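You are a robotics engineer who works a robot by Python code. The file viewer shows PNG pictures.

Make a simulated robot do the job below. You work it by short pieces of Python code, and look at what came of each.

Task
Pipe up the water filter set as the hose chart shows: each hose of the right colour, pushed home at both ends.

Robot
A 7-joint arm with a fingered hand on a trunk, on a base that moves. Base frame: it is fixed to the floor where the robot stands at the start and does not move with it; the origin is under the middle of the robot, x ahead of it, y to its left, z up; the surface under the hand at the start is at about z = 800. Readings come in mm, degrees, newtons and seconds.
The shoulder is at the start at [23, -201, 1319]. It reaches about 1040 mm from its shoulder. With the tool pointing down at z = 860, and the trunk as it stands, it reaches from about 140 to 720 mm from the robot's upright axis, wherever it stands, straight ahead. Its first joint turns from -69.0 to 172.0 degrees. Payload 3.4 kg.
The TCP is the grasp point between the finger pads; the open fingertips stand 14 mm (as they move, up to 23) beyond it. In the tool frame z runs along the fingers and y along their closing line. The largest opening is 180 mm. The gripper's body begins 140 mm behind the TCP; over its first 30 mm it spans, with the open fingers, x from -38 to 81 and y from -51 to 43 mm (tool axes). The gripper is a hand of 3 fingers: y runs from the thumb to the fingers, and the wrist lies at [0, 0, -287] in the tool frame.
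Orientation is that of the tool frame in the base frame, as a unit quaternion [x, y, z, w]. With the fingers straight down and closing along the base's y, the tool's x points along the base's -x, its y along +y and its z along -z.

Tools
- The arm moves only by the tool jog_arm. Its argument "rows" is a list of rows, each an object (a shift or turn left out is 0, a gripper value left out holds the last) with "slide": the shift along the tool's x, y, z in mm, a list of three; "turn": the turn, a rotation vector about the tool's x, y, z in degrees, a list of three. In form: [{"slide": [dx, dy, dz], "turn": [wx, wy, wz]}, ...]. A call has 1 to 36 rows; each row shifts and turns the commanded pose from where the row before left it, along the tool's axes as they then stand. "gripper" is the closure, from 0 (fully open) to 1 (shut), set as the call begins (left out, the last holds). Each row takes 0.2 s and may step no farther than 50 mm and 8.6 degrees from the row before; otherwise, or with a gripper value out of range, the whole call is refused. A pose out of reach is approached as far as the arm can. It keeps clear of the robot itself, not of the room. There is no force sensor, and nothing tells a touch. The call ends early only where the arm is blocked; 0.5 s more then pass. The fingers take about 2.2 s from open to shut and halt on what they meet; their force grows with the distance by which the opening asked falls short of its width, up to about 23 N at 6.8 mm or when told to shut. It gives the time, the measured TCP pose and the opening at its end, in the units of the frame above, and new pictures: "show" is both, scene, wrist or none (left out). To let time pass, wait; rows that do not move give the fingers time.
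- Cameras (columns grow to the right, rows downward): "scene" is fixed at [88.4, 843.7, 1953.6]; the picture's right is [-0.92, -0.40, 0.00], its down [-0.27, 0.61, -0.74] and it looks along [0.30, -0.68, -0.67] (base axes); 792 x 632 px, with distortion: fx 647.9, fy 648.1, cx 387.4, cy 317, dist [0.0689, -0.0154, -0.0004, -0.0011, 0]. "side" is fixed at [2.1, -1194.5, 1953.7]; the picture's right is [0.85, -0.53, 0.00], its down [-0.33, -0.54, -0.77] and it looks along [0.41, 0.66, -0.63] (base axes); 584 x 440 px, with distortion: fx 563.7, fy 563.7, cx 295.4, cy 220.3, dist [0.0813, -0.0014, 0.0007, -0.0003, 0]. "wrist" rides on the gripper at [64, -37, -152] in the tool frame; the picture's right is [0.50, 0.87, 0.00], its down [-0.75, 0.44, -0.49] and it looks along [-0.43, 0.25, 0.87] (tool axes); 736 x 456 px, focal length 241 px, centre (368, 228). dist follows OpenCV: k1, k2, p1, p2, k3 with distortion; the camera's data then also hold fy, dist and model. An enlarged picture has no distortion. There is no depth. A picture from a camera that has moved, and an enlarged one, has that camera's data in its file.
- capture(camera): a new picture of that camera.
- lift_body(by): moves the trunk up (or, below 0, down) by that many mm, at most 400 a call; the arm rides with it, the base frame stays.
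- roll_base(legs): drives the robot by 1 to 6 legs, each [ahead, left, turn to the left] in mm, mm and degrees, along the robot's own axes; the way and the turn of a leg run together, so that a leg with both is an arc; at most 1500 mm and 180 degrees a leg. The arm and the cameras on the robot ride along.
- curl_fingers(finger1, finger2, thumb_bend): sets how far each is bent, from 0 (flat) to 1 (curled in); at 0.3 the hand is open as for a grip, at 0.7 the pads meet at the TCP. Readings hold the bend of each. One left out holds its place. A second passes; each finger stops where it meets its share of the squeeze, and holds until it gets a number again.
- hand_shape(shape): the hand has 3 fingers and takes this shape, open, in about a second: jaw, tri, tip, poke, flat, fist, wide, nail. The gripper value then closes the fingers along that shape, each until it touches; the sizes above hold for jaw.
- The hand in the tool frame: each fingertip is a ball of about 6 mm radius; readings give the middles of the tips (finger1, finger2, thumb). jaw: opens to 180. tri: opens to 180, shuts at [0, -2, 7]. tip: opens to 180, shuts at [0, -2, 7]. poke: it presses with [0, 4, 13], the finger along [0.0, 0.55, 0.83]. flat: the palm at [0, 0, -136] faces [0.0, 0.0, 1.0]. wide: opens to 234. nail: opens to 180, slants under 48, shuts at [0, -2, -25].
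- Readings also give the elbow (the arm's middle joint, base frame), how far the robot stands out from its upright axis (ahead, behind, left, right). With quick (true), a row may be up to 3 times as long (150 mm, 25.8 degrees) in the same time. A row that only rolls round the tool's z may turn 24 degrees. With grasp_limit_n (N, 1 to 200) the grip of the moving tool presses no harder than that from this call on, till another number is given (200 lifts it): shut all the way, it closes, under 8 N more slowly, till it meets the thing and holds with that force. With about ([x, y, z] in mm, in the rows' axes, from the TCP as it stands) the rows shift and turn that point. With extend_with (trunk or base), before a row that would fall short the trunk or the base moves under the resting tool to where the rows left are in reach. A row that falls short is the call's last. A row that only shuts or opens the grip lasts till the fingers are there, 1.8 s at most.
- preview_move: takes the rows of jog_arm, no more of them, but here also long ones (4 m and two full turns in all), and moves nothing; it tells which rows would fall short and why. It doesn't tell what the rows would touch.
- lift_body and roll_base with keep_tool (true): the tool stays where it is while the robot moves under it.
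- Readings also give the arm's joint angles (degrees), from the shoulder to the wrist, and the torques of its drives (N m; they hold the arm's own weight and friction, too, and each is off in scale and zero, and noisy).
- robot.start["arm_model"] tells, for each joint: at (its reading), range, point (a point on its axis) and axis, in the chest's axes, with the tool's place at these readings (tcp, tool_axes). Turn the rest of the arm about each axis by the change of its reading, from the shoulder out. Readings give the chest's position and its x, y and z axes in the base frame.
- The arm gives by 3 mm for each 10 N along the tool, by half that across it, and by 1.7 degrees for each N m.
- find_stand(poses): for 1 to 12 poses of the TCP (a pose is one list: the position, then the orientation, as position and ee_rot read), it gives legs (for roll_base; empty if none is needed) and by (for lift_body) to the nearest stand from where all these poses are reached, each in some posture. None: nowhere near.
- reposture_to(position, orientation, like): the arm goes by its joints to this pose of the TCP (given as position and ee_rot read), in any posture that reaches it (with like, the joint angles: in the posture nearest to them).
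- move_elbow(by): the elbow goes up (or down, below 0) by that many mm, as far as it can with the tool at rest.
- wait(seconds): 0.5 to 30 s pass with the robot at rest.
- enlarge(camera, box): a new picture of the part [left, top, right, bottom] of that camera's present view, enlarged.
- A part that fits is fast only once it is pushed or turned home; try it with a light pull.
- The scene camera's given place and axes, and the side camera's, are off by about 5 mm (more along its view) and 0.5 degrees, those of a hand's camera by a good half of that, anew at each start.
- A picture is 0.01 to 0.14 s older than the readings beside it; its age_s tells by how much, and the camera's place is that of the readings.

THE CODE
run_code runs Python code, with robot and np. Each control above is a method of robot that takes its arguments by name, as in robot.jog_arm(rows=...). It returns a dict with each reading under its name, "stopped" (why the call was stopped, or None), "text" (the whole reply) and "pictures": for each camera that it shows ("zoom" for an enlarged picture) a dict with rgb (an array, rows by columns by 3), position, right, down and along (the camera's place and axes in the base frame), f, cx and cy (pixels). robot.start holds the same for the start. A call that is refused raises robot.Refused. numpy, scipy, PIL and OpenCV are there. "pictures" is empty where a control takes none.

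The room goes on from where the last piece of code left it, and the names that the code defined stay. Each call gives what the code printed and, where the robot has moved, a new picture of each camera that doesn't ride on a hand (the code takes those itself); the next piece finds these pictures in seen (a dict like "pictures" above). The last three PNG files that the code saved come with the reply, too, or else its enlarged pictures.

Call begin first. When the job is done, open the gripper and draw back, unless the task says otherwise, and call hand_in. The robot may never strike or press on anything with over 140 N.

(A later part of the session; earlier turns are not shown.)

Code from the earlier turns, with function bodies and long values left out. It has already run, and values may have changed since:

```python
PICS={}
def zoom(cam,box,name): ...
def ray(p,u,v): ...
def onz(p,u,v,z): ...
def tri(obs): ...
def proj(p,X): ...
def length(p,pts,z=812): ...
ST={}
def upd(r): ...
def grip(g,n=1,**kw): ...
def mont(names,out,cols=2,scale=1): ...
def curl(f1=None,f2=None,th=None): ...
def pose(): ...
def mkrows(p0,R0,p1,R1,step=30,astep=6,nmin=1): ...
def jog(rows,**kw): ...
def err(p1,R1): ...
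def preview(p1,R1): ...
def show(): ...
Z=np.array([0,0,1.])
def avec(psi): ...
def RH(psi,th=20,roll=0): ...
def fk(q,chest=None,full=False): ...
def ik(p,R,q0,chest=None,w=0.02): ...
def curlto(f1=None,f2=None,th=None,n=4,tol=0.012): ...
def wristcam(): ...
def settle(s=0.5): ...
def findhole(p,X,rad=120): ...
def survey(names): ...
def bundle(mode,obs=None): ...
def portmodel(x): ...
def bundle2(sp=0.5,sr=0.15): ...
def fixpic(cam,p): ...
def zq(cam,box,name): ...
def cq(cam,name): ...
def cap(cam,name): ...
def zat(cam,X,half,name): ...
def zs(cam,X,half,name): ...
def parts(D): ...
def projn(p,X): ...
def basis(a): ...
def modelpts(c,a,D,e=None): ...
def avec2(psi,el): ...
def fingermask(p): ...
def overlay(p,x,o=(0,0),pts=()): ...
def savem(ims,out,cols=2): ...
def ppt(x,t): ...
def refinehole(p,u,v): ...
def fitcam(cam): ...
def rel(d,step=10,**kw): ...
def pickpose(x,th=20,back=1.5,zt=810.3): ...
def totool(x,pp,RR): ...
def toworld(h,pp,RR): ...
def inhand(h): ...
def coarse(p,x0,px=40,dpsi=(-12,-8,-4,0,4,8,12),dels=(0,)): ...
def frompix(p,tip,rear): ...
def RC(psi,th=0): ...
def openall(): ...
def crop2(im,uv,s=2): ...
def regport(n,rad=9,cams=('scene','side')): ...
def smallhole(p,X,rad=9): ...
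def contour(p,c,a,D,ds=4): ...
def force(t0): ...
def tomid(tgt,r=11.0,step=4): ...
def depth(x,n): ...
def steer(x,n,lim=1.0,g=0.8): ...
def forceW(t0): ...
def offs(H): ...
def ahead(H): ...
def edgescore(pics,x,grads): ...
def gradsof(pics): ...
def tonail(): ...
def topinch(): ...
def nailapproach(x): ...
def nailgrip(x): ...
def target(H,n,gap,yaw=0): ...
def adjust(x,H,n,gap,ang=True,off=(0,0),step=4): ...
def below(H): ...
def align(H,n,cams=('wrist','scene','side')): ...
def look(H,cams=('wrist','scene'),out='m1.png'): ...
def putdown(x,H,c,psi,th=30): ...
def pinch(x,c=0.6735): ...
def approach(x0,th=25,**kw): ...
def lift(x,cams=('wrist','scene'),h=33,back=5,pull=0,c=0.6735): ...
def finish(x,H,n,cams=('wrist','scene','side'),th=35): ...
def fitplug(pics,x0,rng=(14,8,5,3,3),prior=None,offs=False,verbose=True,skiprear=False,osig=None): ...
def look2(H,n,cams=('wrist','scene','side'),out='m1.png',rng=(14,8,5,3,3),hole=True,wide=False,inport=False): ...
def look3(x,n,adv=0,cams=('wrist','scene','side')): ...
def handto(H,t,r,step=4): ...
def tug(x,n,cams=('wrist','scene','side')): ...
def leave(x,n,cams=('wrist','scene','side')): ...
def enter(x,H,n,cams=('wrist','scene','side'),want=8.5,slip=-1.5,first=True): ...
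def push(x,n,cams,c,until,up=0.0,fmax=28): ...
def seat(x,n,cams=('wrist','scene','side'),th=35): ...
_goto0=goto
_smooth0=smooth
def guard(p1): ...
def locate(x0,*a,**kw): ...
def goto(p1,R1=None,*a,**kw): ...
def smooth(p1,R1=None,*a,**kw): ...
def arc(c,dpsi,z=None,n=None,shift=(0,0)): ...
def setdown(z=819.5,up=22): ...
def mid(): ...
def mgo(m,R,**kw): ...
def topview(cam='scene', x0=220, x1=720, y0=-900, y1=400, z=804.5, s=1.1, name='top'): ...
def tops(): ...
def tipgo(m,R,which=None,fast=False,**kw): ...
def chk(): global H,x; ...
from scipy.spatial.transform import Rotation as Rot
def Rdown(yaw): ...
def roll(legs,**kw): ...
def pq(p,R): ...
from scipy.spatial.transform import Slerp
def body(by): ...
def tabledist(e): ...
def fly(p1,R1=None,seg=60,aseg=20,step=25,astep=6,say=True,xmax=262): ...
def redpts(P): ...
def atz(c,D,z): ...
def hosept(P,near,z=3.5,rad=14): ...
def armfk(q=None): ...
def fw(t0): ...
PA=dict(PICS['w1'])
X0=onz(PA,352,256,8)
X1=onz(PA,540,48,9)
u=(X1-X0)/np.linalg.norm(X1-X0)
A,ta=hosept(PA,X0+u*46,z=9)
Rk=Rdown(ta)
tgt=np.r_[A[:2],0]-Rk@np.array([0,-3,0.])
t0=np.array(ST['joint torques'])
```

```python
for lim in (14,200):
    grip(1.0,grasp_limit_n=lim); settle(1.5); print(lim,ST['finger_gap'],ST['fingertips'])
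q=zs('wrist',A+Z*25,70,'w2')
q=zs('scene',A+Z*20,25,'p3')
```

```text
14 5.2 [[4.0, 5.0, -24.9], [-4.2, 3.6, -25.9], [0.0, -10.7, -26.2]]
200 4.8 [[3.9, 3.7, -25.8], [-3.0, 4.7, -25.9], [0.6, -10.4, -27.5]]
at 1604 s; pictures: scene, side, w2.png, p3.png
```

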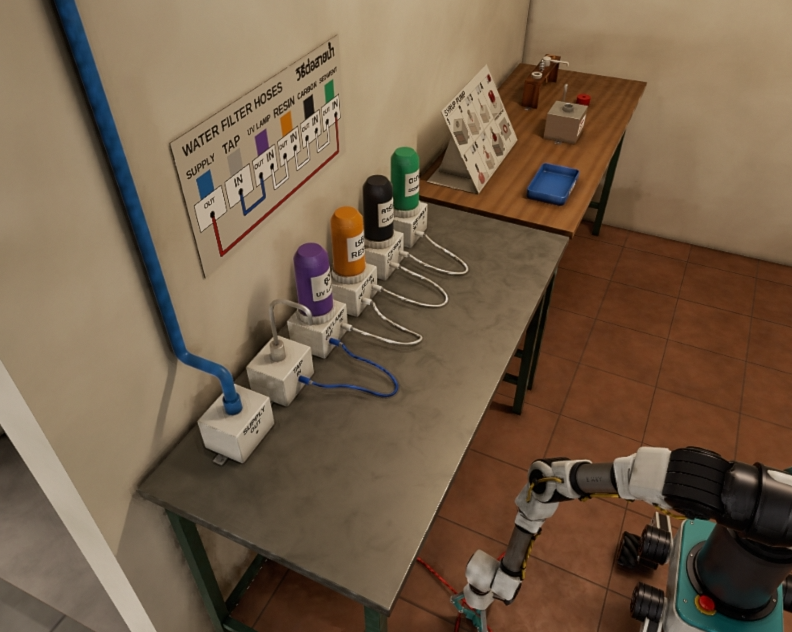

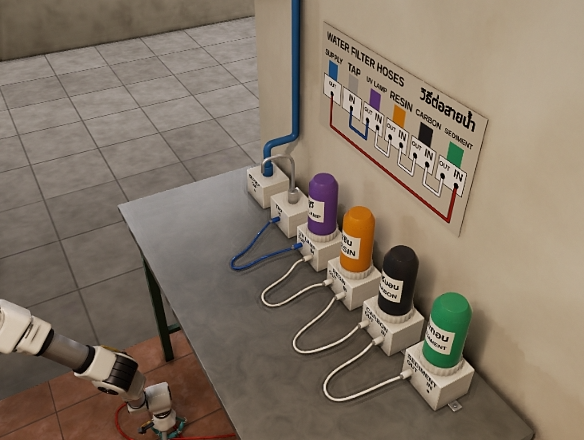

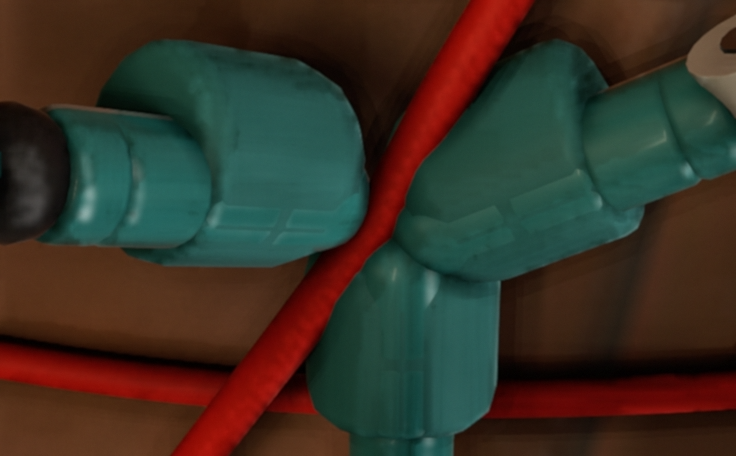

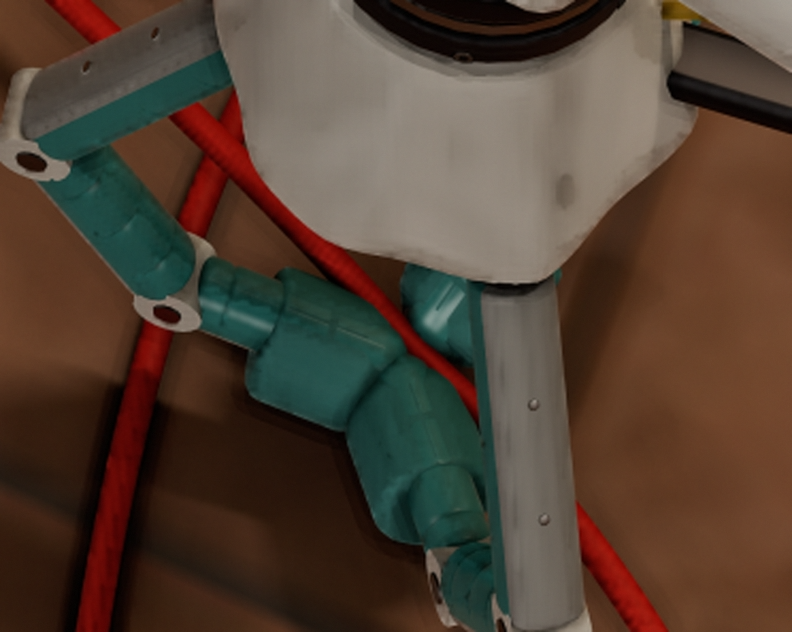

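```python
def inhand(name='w2'):
    p,R=pose(); zs('wrist',p+R@np.array([0,-3,-25.]),60,name); P=PICS[name]
    c,D=redpts(P); ct=R.T@(c-p); Dt=D@R
    t=ST['fingertips']; ym=((t[0][1]+t[1][1])/2+t[2][1])/2
    W=ct+Dt*((-26-ct[2])/Dt[:,2])[:,None]; out=[]
    for xx in (-20,-10,0,10,20):
        s=abs(W[:,0]-xx)<2; s&=abs(W[:,1]+3)<8
        out.append(round(float(np.median(W[s,1])),2) if s.sum() else None)
    print('gap',ST['finger_gap'],'ymid %.1f'%ym,'hose y at z=-26:',out,t)
inhand()
for i in range(3):
    settle(10); inhand()
```

```text
gap 4.8 ymid -3.1 hose y at z=-26: [-2.54, -2.01, -1.13, -2.91, -3.39] [[3.9, 3.7, -25.8], [-3.0, 4.7, -25.9], [0.6, -10.4, -27.5]]
gap 4.9 ymid -3.1 hose y at z=-26: [-2.56, -2.05, -1.12, -2.91, -3.37] [[3.9, 3.7, -25.8], [-3.0, 4.7, -25.9], [0.6, -10.4, -27.5]]
gap 4.9 ymid -3.1 hose y at z=-26: [-2.56, -2.03, -1.07, -2.86, -3.28] [[3.9, 3.7, -25.8], [-3.0, 4.7, -25.9], [0.6, -10.4, -27.5]]
gap 4.8 ymid -3.2 hose y at z=-26: [-1.83, -1.46, -0.82, -2.56, -3.11] [[4.0, 4.7, -26.4], [-1.8, 3.5, -25.8], [0.6, -10.4, -27.5]]
at 1634 s; pictures: scene, side, w2.png
```

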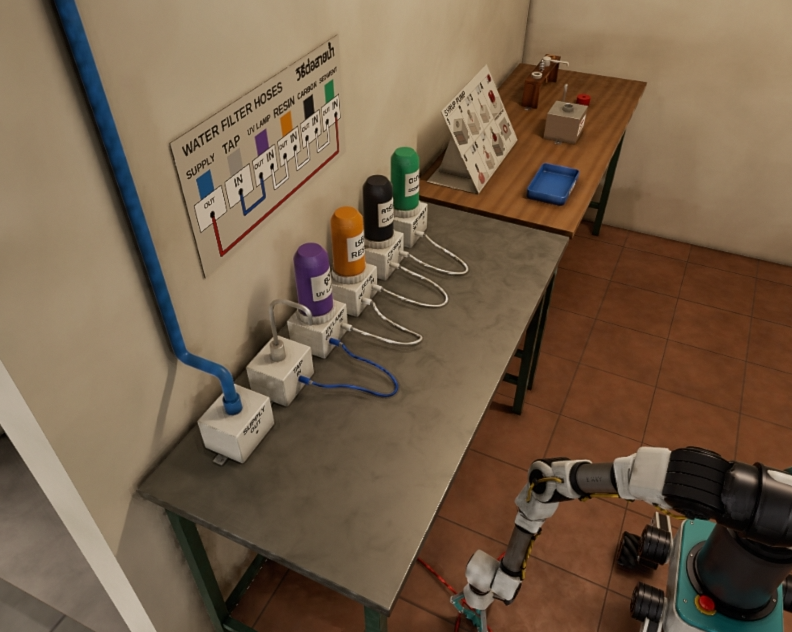

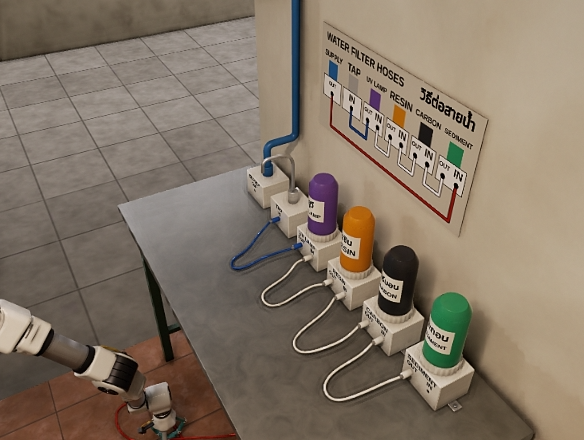

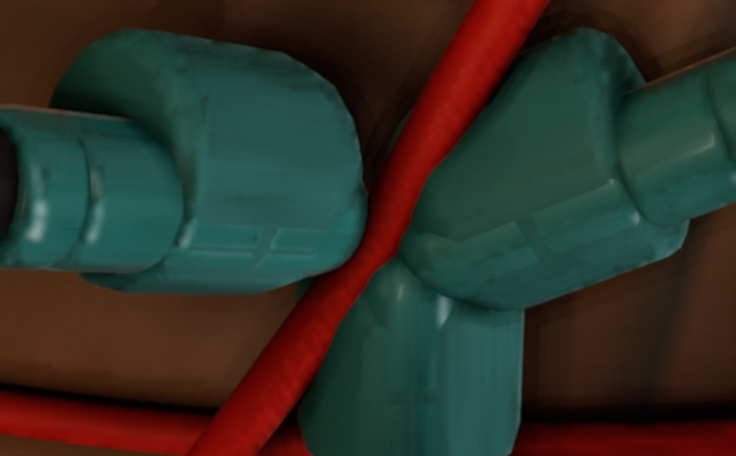

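```python
def glide(p1,R1=None,vmax=12,amax=2.5,seg=120):
    p0,R0=pose(); p1=np.array(p1,float); R1=R0 if R1 is None else R1
    t=preview(p1,R1)['text']
    if 'every row' not in t: raise RuntimeError('NOT IN REACH '+t[:500])
    ang=np.degrees(Rot.from_matrix(R0.T@R1).magnitude())
    n=int(max(np.linalg.norm(p1-p0)/seg,ang/35))+1
    S=Slerp([0,1],Rot.from_matrix([R0,R1]))
    for i in range(1,n+1):
        _smooth0(p0+(p1-p0)*i/n,S(i/n).as_matrix(),vmax=vmax,amax=amax)
        if ST['stopped']: raise RuntimeError('stopped '+str(ST['stopped']))
        if tabledist(ST['elbow'])<120: raise RuntimeError('elbow near table %s'%ST['elbow'])
        if glide.hold and ST['finger_gap']<3.0: raise RuntimeError('grip changed %s'%ST['finger_gap'])
    print(np.round(pose()[0]),'elbow',np.round(ST['elbow']),round(tabledist(ST['elbow'])),np.round(ST['joint angles']),'gap',ST['finger_gap'])
glide.hold=True
glide([150,10,80]); inhand()
glide([40,80,230]); inhand()
cap('wrist','w0')
```

```text
[150.  10.  82.] elbow [ 101. -187.  679.] 191 [-13.  42. -13.  85.  35. -35.  35.] gap 4.8
gap 4.8 ymid -3.2 hose y at z=-26: [-2.01, -1.32, -0.9, -2.79, -3.82] [[4.0, 4.7, -26.4], [-1.8, 3.5, -25.8], [0.6, -10.4, -27.5]]
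[ 42.  80. 230.] elbow [ 116. -218.  722.] 160 [-23.  44.  -5. 122.  23. -60.  53.] gap 4.8
gap 4.8 ymid -3.2 hose y at z=-26: [-3.86, -2.07, -1.2, -3.2, -4.26] [[4.0, 4.7, -26.4], [-1.8, 3.5, -25.8], [0.6, -10.4, -27.5]]
at 1644 s; pictures: scene, side, w2.png, w0.png
```

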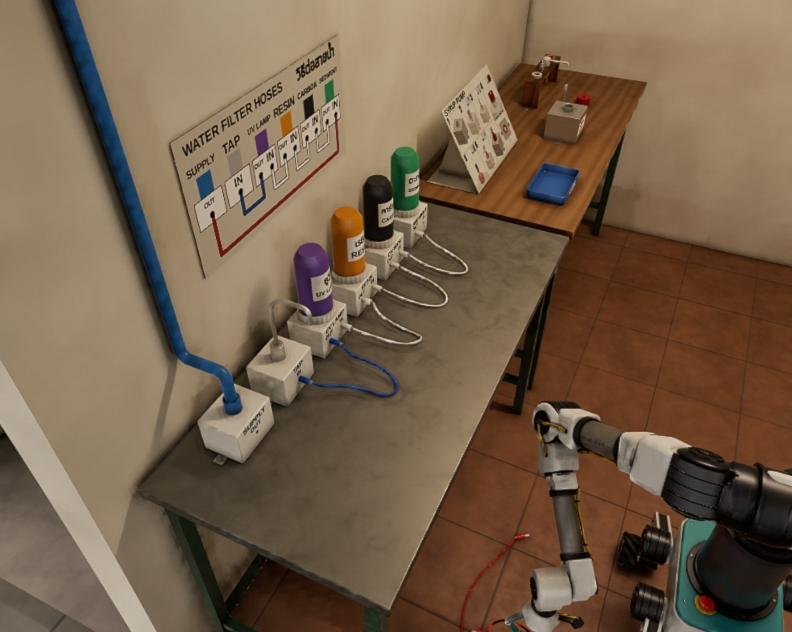

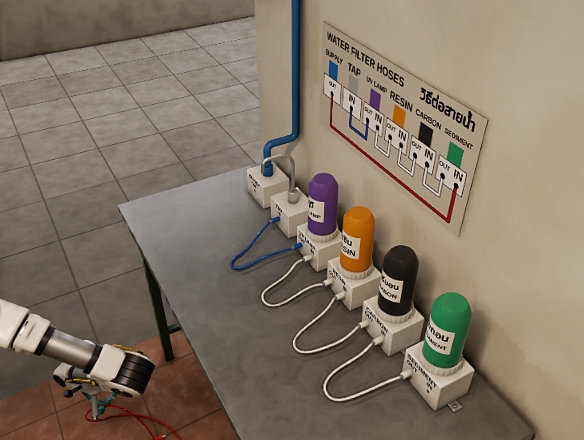

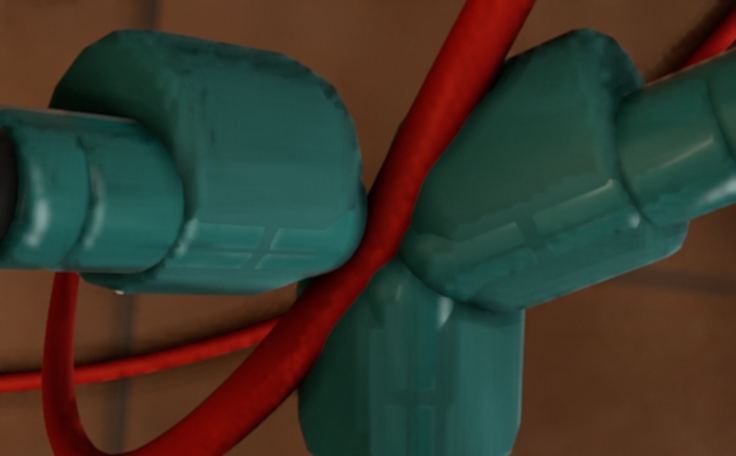

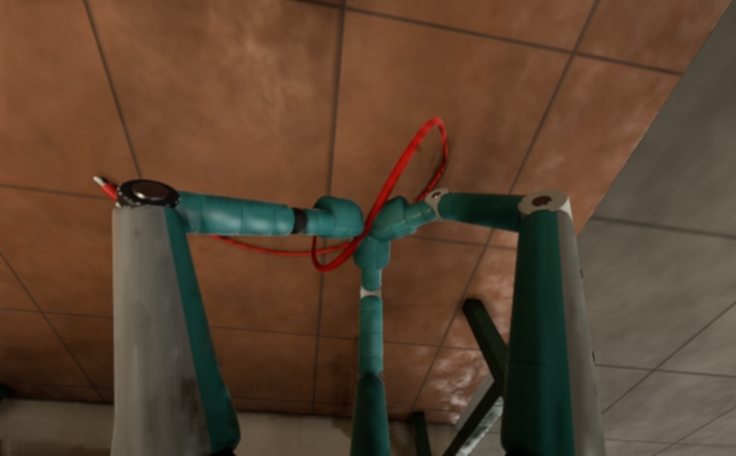

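```python
glide([40,110,230])
roll([[0,60,0]])
for i in range(5):
    body(100); print('  table dist',round(tabledist(ST['elbow'])),'gap',ST['finger_gap'],np.round(ST['joint angles']))
    if tabledist(ST['elbow'])<125 or ST['finger_gap']<3 or ST['stopped']: break
inhand()
cap('wrist','w0')
```

```text
[ 40. 110. 230.] elbow [ 121. -199.  708.] 161 [-18.  45.  -7. 121.  25. -63.  54.] gap 4.8
base [-409.5, -178.7, 90.2] stopped None tcp [-10.4, 110.2, 223.0]
trunk [-127.0, 415.0] None [-11.0, 110.4, 326.1] [37.8, -226.2, 758.2]
  table dist 232 gap 4.8 [-19.  40.  -6. 116.  28. -71.  47.]
trunk [-227.0, 315.0] None [-11.9, 109.5, 427.2] [17.8, -240.5, 826.7]
  table dist 253 gap 4.8 [-20.  36.  -6. 113.  28. -76.  43.]
trunk [-327.0, 215.0] None [-12.3, 109.1, 526.8] [-5.6, -246.5, 903.1]
  table dist 293 gap 4.8 [-20.  32.  -6. 109.  27. -80.  40.]
trunk [-427.0, 115.0] None [-11.3, 109.6, 626.8] [-21.7, -251.5, 998.8]
  table dist 351 gap 4.8 [-20.  29.  -4. 107.  26. -82.  36.]
trunk [-527.0, 15.0] None [-12.0, 109.1, 728.3] [-32.2, -251.0, 1083.8]
  table dist 412 gap 4.7 [-20.  27.  -3. 107.  24. -83.  34.]
gap 4.7 ymid -3.2 hose y at z=-26: [-4.16, -1.59, -0.29, -2.15, -3.67] [[4.0, 4.7, -26.4], [-1.8, 3.5, -25.8], [0.6, -10.4, -27.5]]
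at 1657 s; pictures: scene, side, w2.png, w0.png
```

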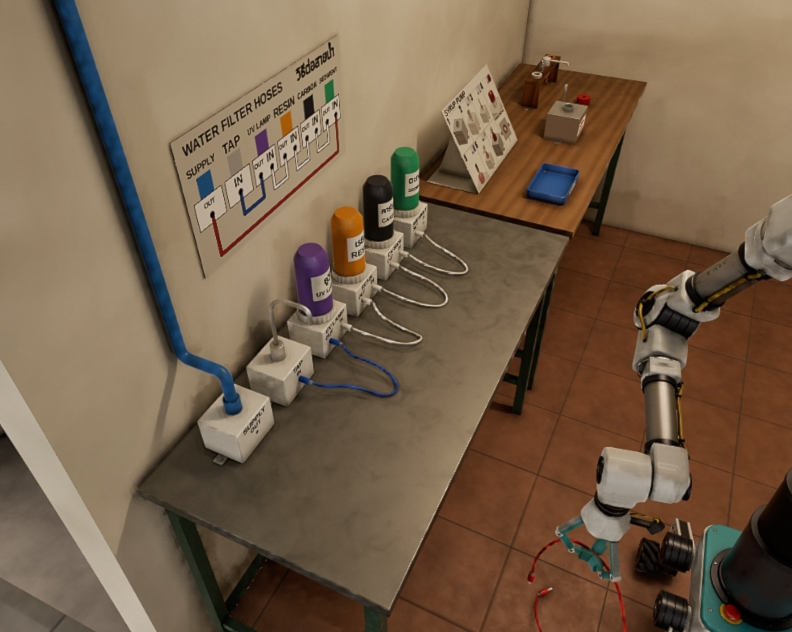

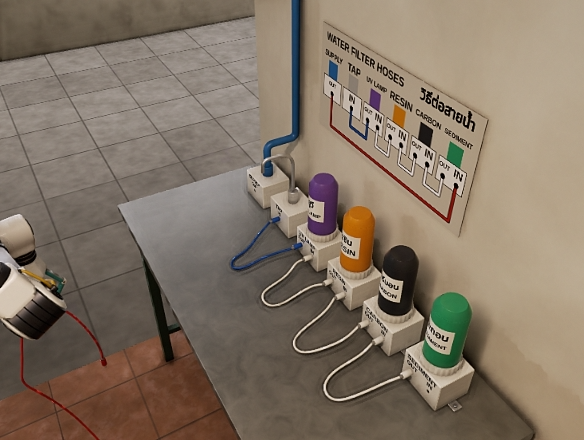

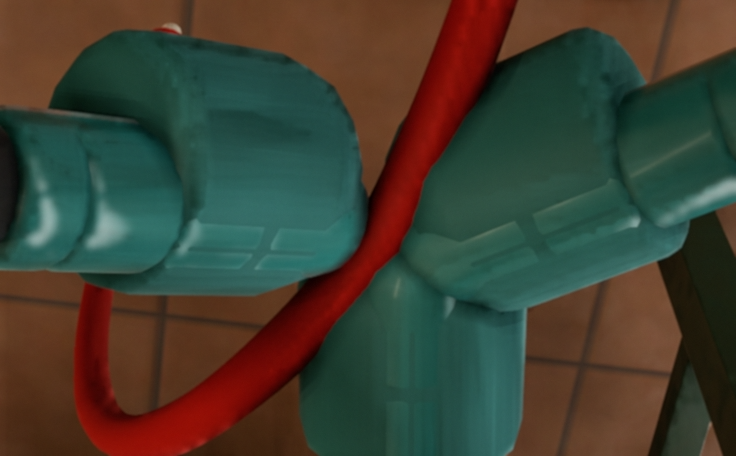

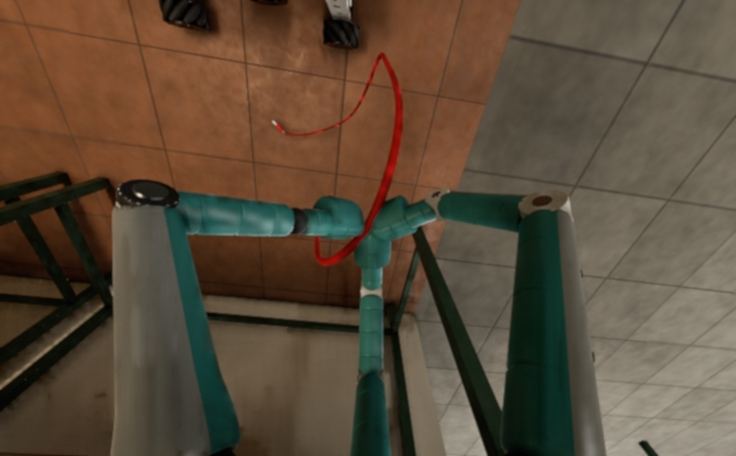

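```python
glide([-10,120,1000])
settle(1.0)
roll([[0,0,-90]],keep_tool=True)
print(ST['joint angles'],ST['elbow'],ST['finger_gap'])
inhand()
cap('wrist','w0')
```

```text
[ -10.  120. 1000.] elbow [ 132. -215. 1242.] 462 [ -26.   60.   12.  142.   60. -100.   63.] gap 4.9
base [-407.0, -181.6, 0.4] stopped None tcp [-13.1, 122.0, 1001.2]
[53.0, -18.6, -77.7, 81.8, 50.5, -105.4, 25.4] [-96.2, -229.0, 1212.6] 4.8
gap 4.8 ymid -3.0 hose y at z=-26: [-5.1, -2.65, -1.23, -3.62, -5.4] [[4.0, 4.7, -26.4], [-0.7, 3.8, -26.7], [0.4, -10.3, -27.3]]
at 1685 s; pictures: scene, side, w2.png, w0.png
```

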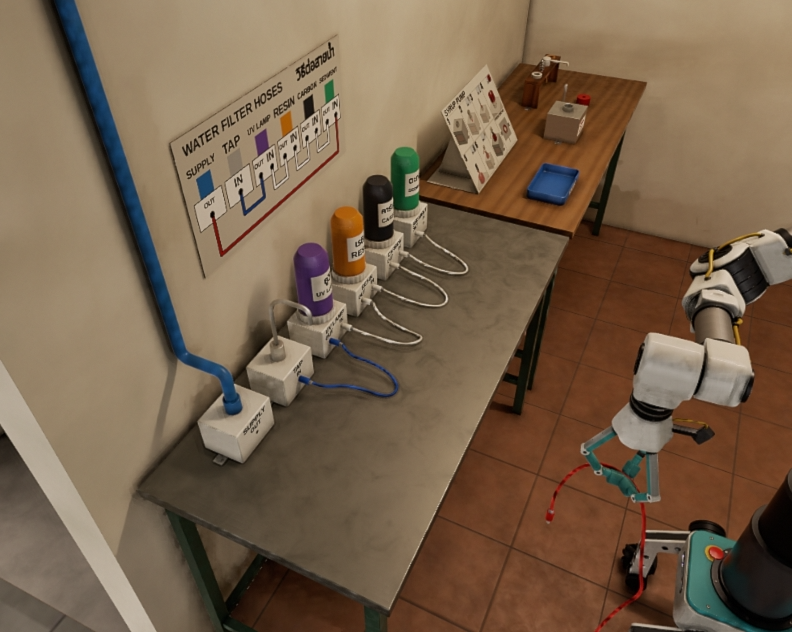

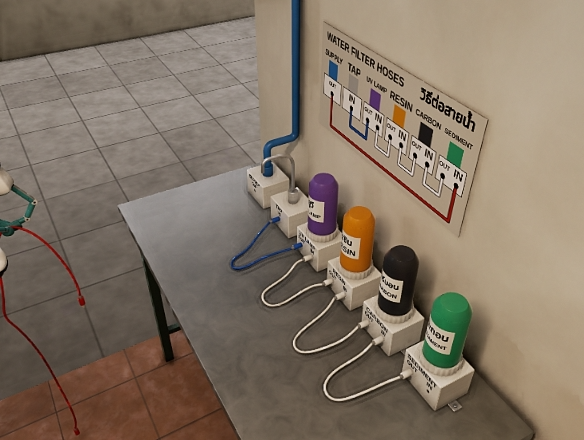

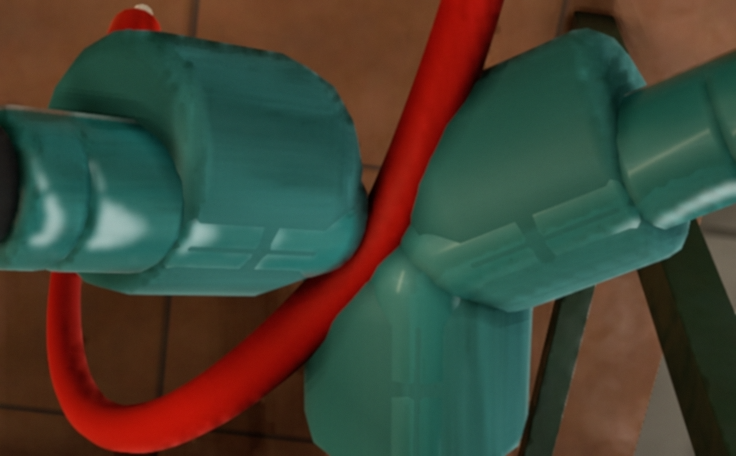

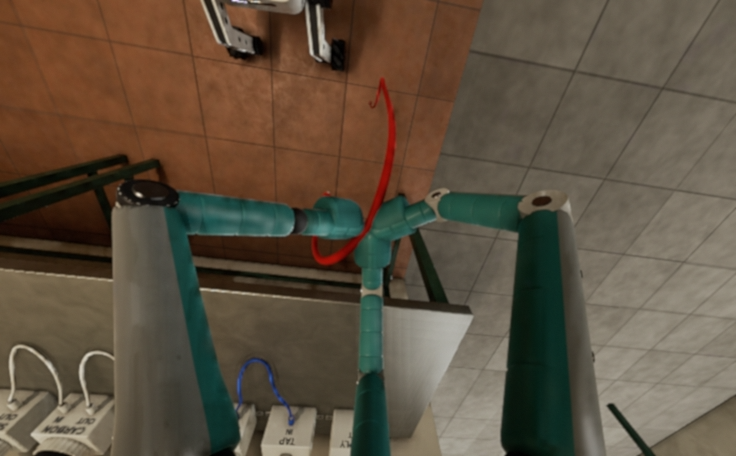

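```python
grip(1.0,grasp_limit_n=13); settle(); inhand()
def ray(P,u,v):
    d=np.array(P['along'])+(u-P['cx'])/P['f']*np.array(P['right'])+(v-P['cy'])/P['f']*np.array(P['down']); return np.array(P['position']),d/np.linalg.norm(d)
def tri2(obs):
    A_=np.zeros((3,3)); b=np.zeros(3)
    for P,u,v in obs:
        c,d=ray(P,u,v); M=np.eye(3)-np.outer(d,d); A_+=M; b+=M@c
    return np.linalg.solve(A_,b)
cap('wrist','w0'); cap('side','s0'); cap('scene','c0')
print('r1',tri2([(PICS['w0'],372,104),(PICS['s0'],77,434)]))
print('r2',tri2([(PICS['c0'],549,521),(PICS['s0'],83,304)]))
print('V',tri2([(PICS['c0'],643,588),(PICS['s0'],4,312)]), pose()[0])
def Rtilt(yaw,tilt,about='y'):
    R=Rdown(yaw); return R@Rot.from_euler(about,tilt,degrees=True).as_matrix()
for R_ in (Rtilt(90,0),Rtilt(90,30,'y'),Rtilt(90,45,'y'),Rtilt(90,-30,'x'),Rtilt(90,30,'x')):
    print(np.round(R_[:,2],2),preview(np.array([60,0,1680.]),R_)['text'][:260])
```

```text
gap 4.1 ymid -3.0 hose y at z=-26: [-6.06, -3.81, -2.52, -4.84, -6.41] [[4.0, 4.7, -26.4], [-1.9, 3.8, -25.8], [-0.2, -10.2, -26.3]]
r1 [-72.88 140.89  88.2 ]
r2 [ 74.46  67.18 741.5 ]
V [-120.49  143.26  754.06] [-12.8 122.  999.4]
[ 0.  0. -1.] would fall short: row 7 (row 7: joint 2, 6 at its end (1 is at the shoulder); short by 89.0 mm and 9.0 degrees; no clear posture reaches the last pose from here; it does with the base 141.0 mm ahead and 141.0 to the left; it does with the tool turned by [21.0,
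[ 0.    0.5  -0.87] every row is in reach
fingertips at the last pose, as now bent (base frame): [[63.0, -12.0, 1706.0], [62.0, -16.0, 1703.0], [48.0, -15.0, 1704.0]]
[ 0.    0.71 -0.71] every row is in reach
fingertips at the last pose, as now bent (base frame): [[63.0, -18.0, 1703.0], [62.0, -21.0, 1699.0], [48.0, -20.0, 1700.0]]
[ 0.5  -0.   -0.87] every row is in reach
fingertips at the last pose, as now bent (base frame): [[49.0, 2.0, 1707.0], [48.0, -3.0, 1706.0], [36.0, -2.0, 1699.0]]
[-0.5   0.   -0.87] would fall short: row 5, 6, 7 (row 5: joint 2, 6 at its end (1 is at the shoulder); short by 44.0 mm and 5.0 degrees; no clear posture reaches the last pose from here; it does with the base 450.0 mm ahead and 0.0 to the left; with extend_with the robot looks f
at 1687 s; pictures: scene, side, w0.png, s0.png, c0.png
```

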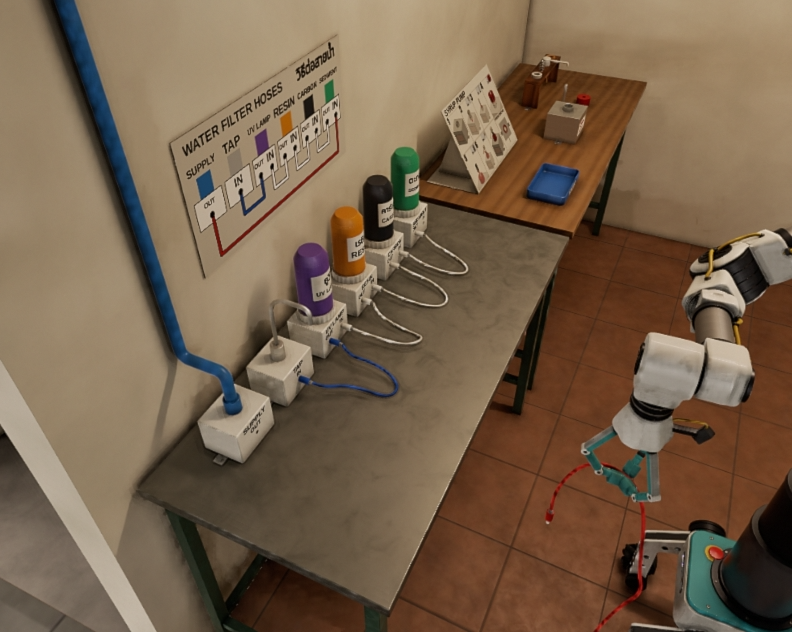

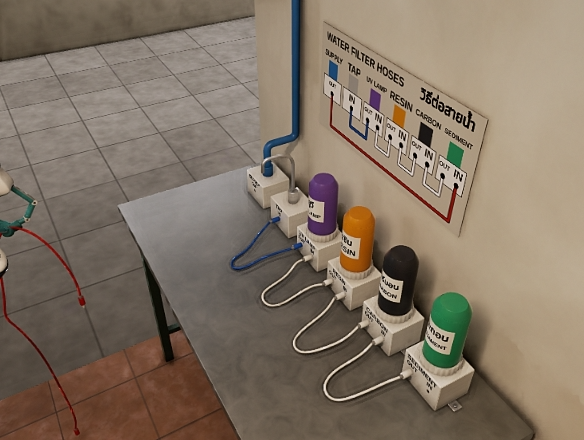

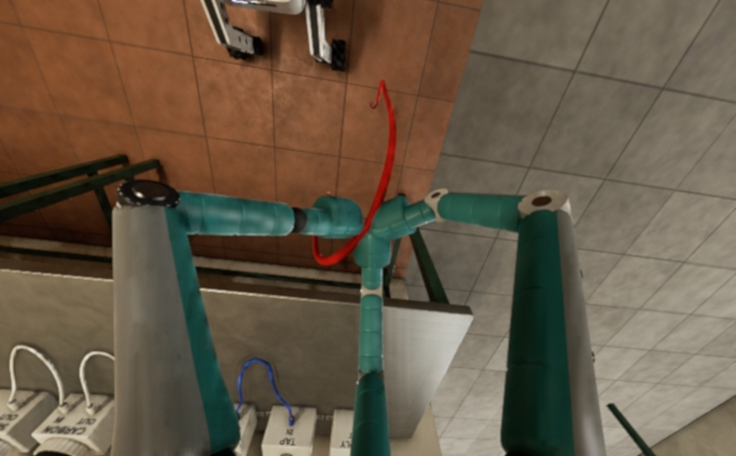

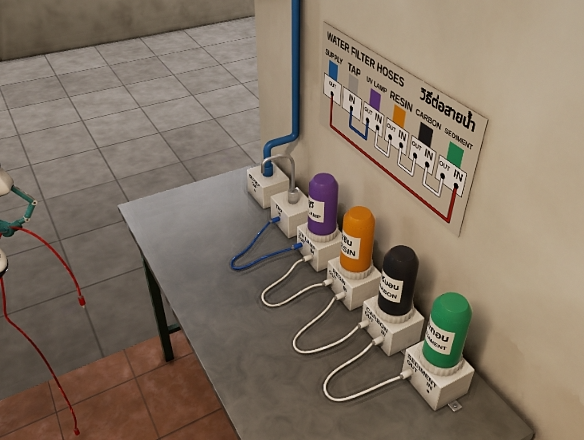

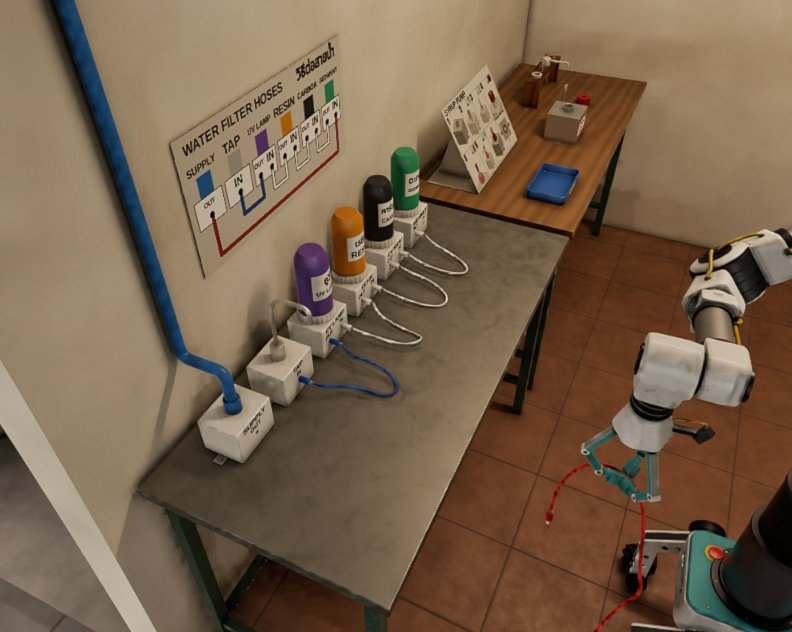

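View /tmp/w2.png

```text
The path /tmp/w2.png does not exist. Please provide a valid path.
```

```python
import os; print(os.getcwd())
p,R=pose(); G=p+R@np.array([0,-3,-26.])
zs('scene',G,14,'p2'); zs('side',G,14,'p3'); zs('wrist',G,42,'w2')
```

```text
/workdir/runs/start0
at 1687 s; pictures: p2.png, p3.png, w2.png
```

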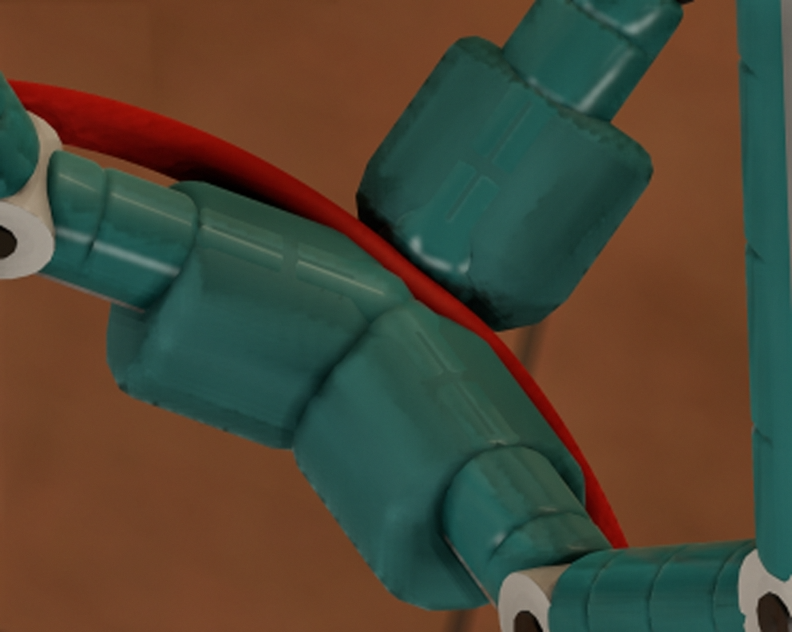

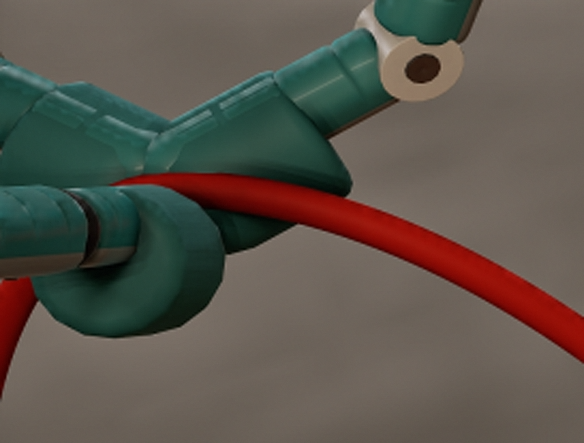

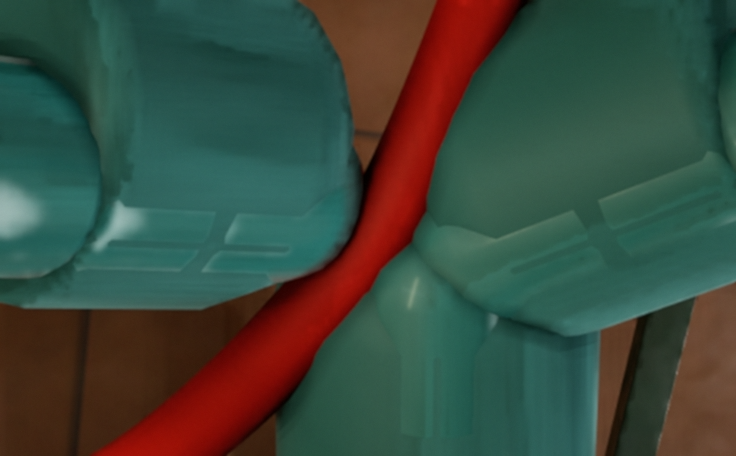

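```python
glide.hold=False
def gapok():
    print('   gap',ST['finger_gap'])
glide([90,-370,960],Rdown(145),vmax=16,seg=1000)
body(-100); gapok()
glide([110,-230,790],Rdown(140),vmax=14,seg=1000)
body(-120); gapok()
inhand()
cap('wrist','w0')
```

```text
[  89. -371.  960.] elbow [-151. -650. 1263.] 612 [ 54.  48. -73. 116.  64. -90.  10.] gap 4.1
trunk [-427.0, 115.0] None [89.6, -372.2, 861.8] [-162.9, -634.7, 1127.5]
   gap 4.1
[ 109. -228.  790.] elbow [-119. -515. 1069.] 462 [ 45.  25. -70. 100.  49. -94.  16.] gap 4.1
trunk [-307.0, 235.0] None [108.7, -227.6, 671.1] [-131.7, -500.9, 913.2]
   gap 4.1
gap 4.1 ymid -3.0 hose y at z=-26: [-5.23, -3.37, -1.96, -3.99, -5.35] [[4.0, 4.7, -26.4], [-1.9, 3.8, -25.8], [-0.2, -10.2, -26.3]]
at 1704 s; pictures: scene, side, w2.png, w0.png
```

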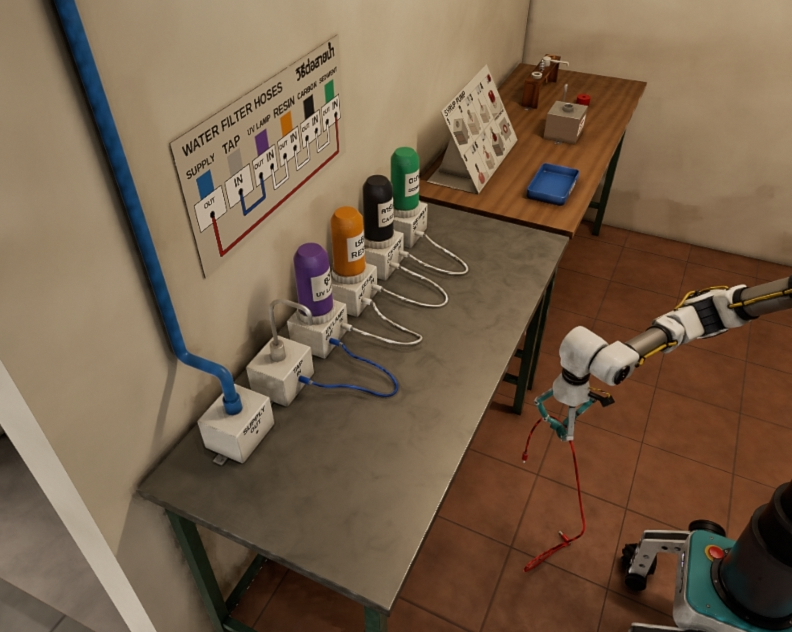

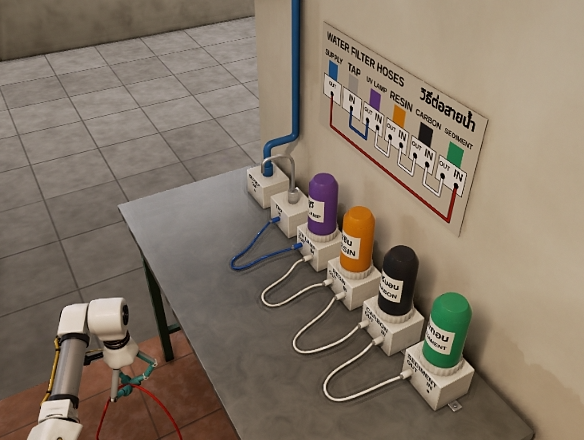

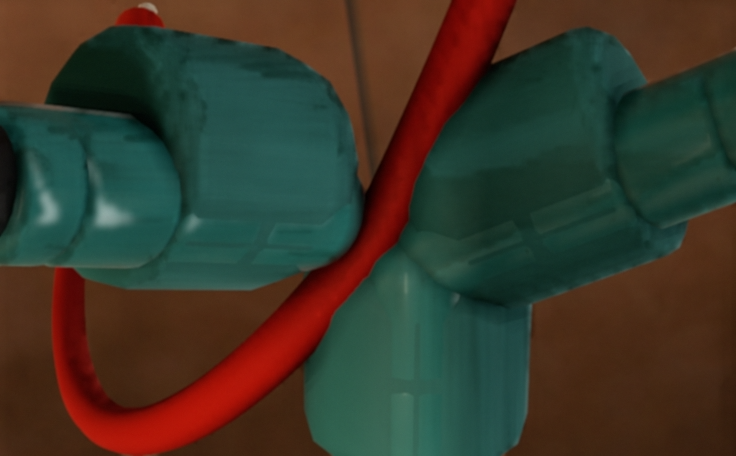

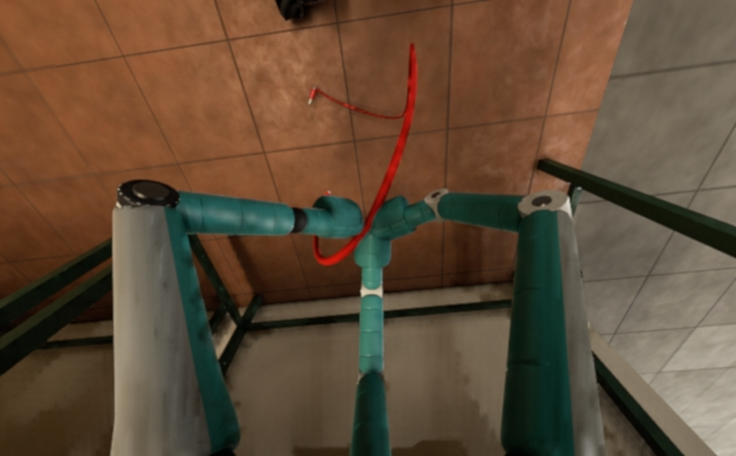

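```python
P=PICS['w0']; print('r1',onz(P,311,103,7),onz(P,316,89,7))
glide([80,-120,620],Rdown(140),vmax=14,seg=1000)
body(-150); gapok()
glide([20,-80,430],Rdown(140),vmax=14,seg=1000)
body(-130); gapok()
cap('wrist','w0')
q=zs('scene',[50,-150,50],110,'p2')
```

```text
r1 [  38.37 -385.2     7.  ] [   5.59 -360.7     7.  ]
[  80. -120.  618.] elbow [-136. -415.  891.] 408 [ 39.  10. -68.  92.  36. -97.  18.] gap 4.1
trunk [-157.0, 385.0] None [80.0, -121.6, 468.5] [-146.8, -398.3, 696.2]
   gap 4.1
[ 21. -79. 430.] elbow [-182. -381.  681.] 453 [  32.    4.  -66.   98.   17. -101.   19.] gap 4.1
trunk [-27.0, 515.0] None [19.9, -78.5, 301.8] [-219.0, -345.1, 526.1]
   gap 4.1
at 1716 s; pictures: scene, side, w0.png, p2.png
```

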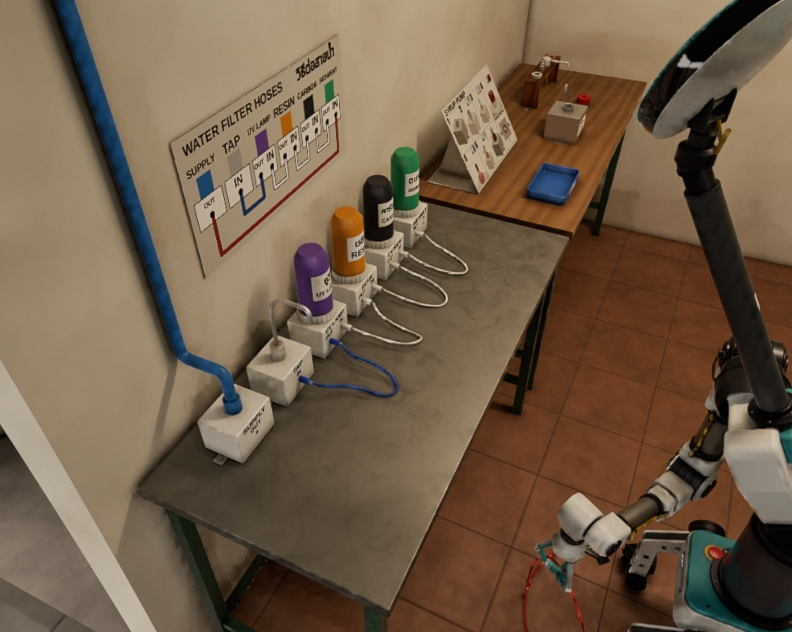

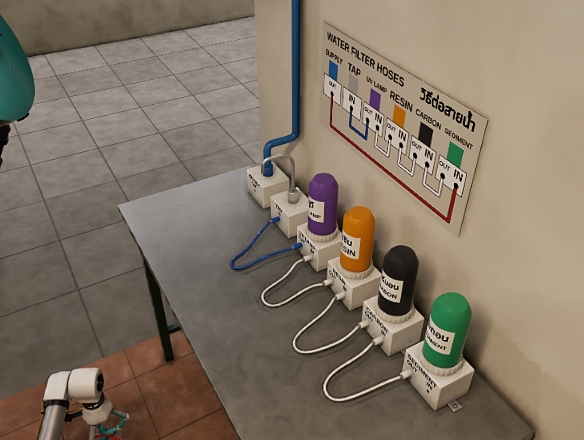

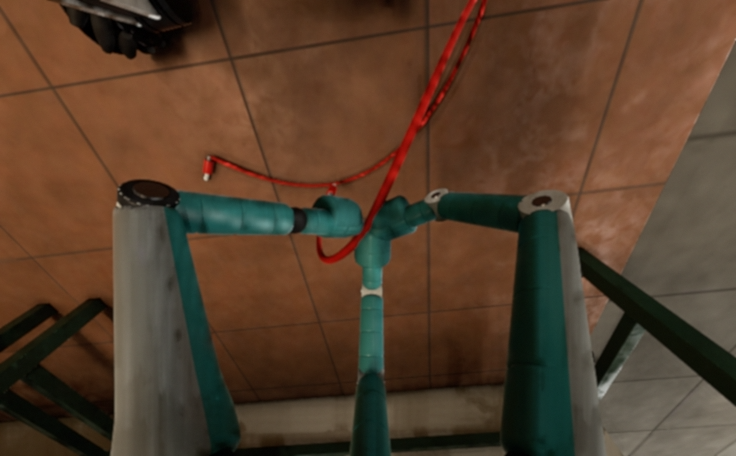

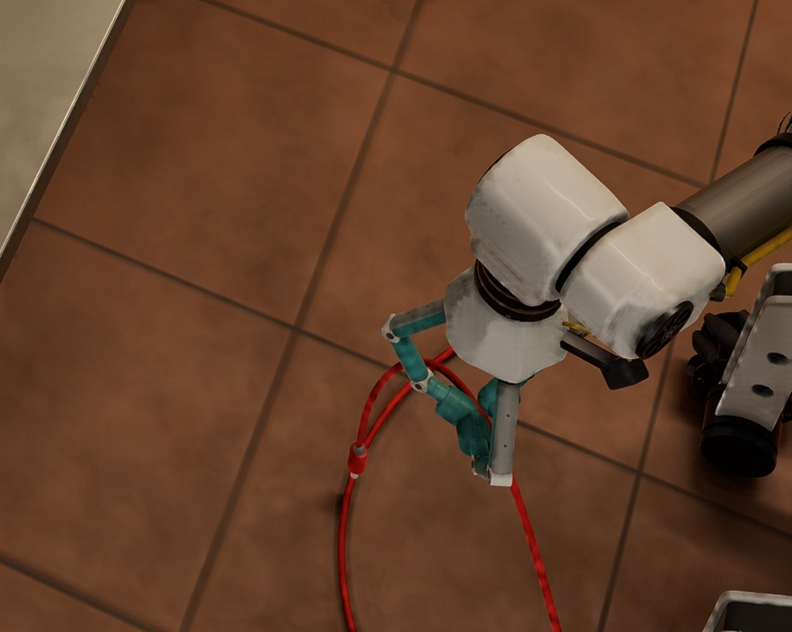

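```python
glide([-10,-220,170],Rdown(115),vmax=12,seg=1000)
glide([10,-350,90],Rdown(100),vmax=12,seg=1000)
settle()
cap('wrist','w0')
q=zs('wrist',[20,-370,7],150,'w1')
q=zs('scene',[20,-280,20],80,'p2')
```

```text
[  -9. -222.  168.] elbow [-301. -429.  531.] 609 [ 18.  10. -45.  99.  -2. -83.  21.] gap 4.1
[  10. -349.   90.] elbow [-297. -471.  541.] 600 [ 17.  16. -34.  88.   6. -68.  25.] gap 4.1
at 1728 s; pictures: scene, side, w0.png, w1.png, p2.png
```

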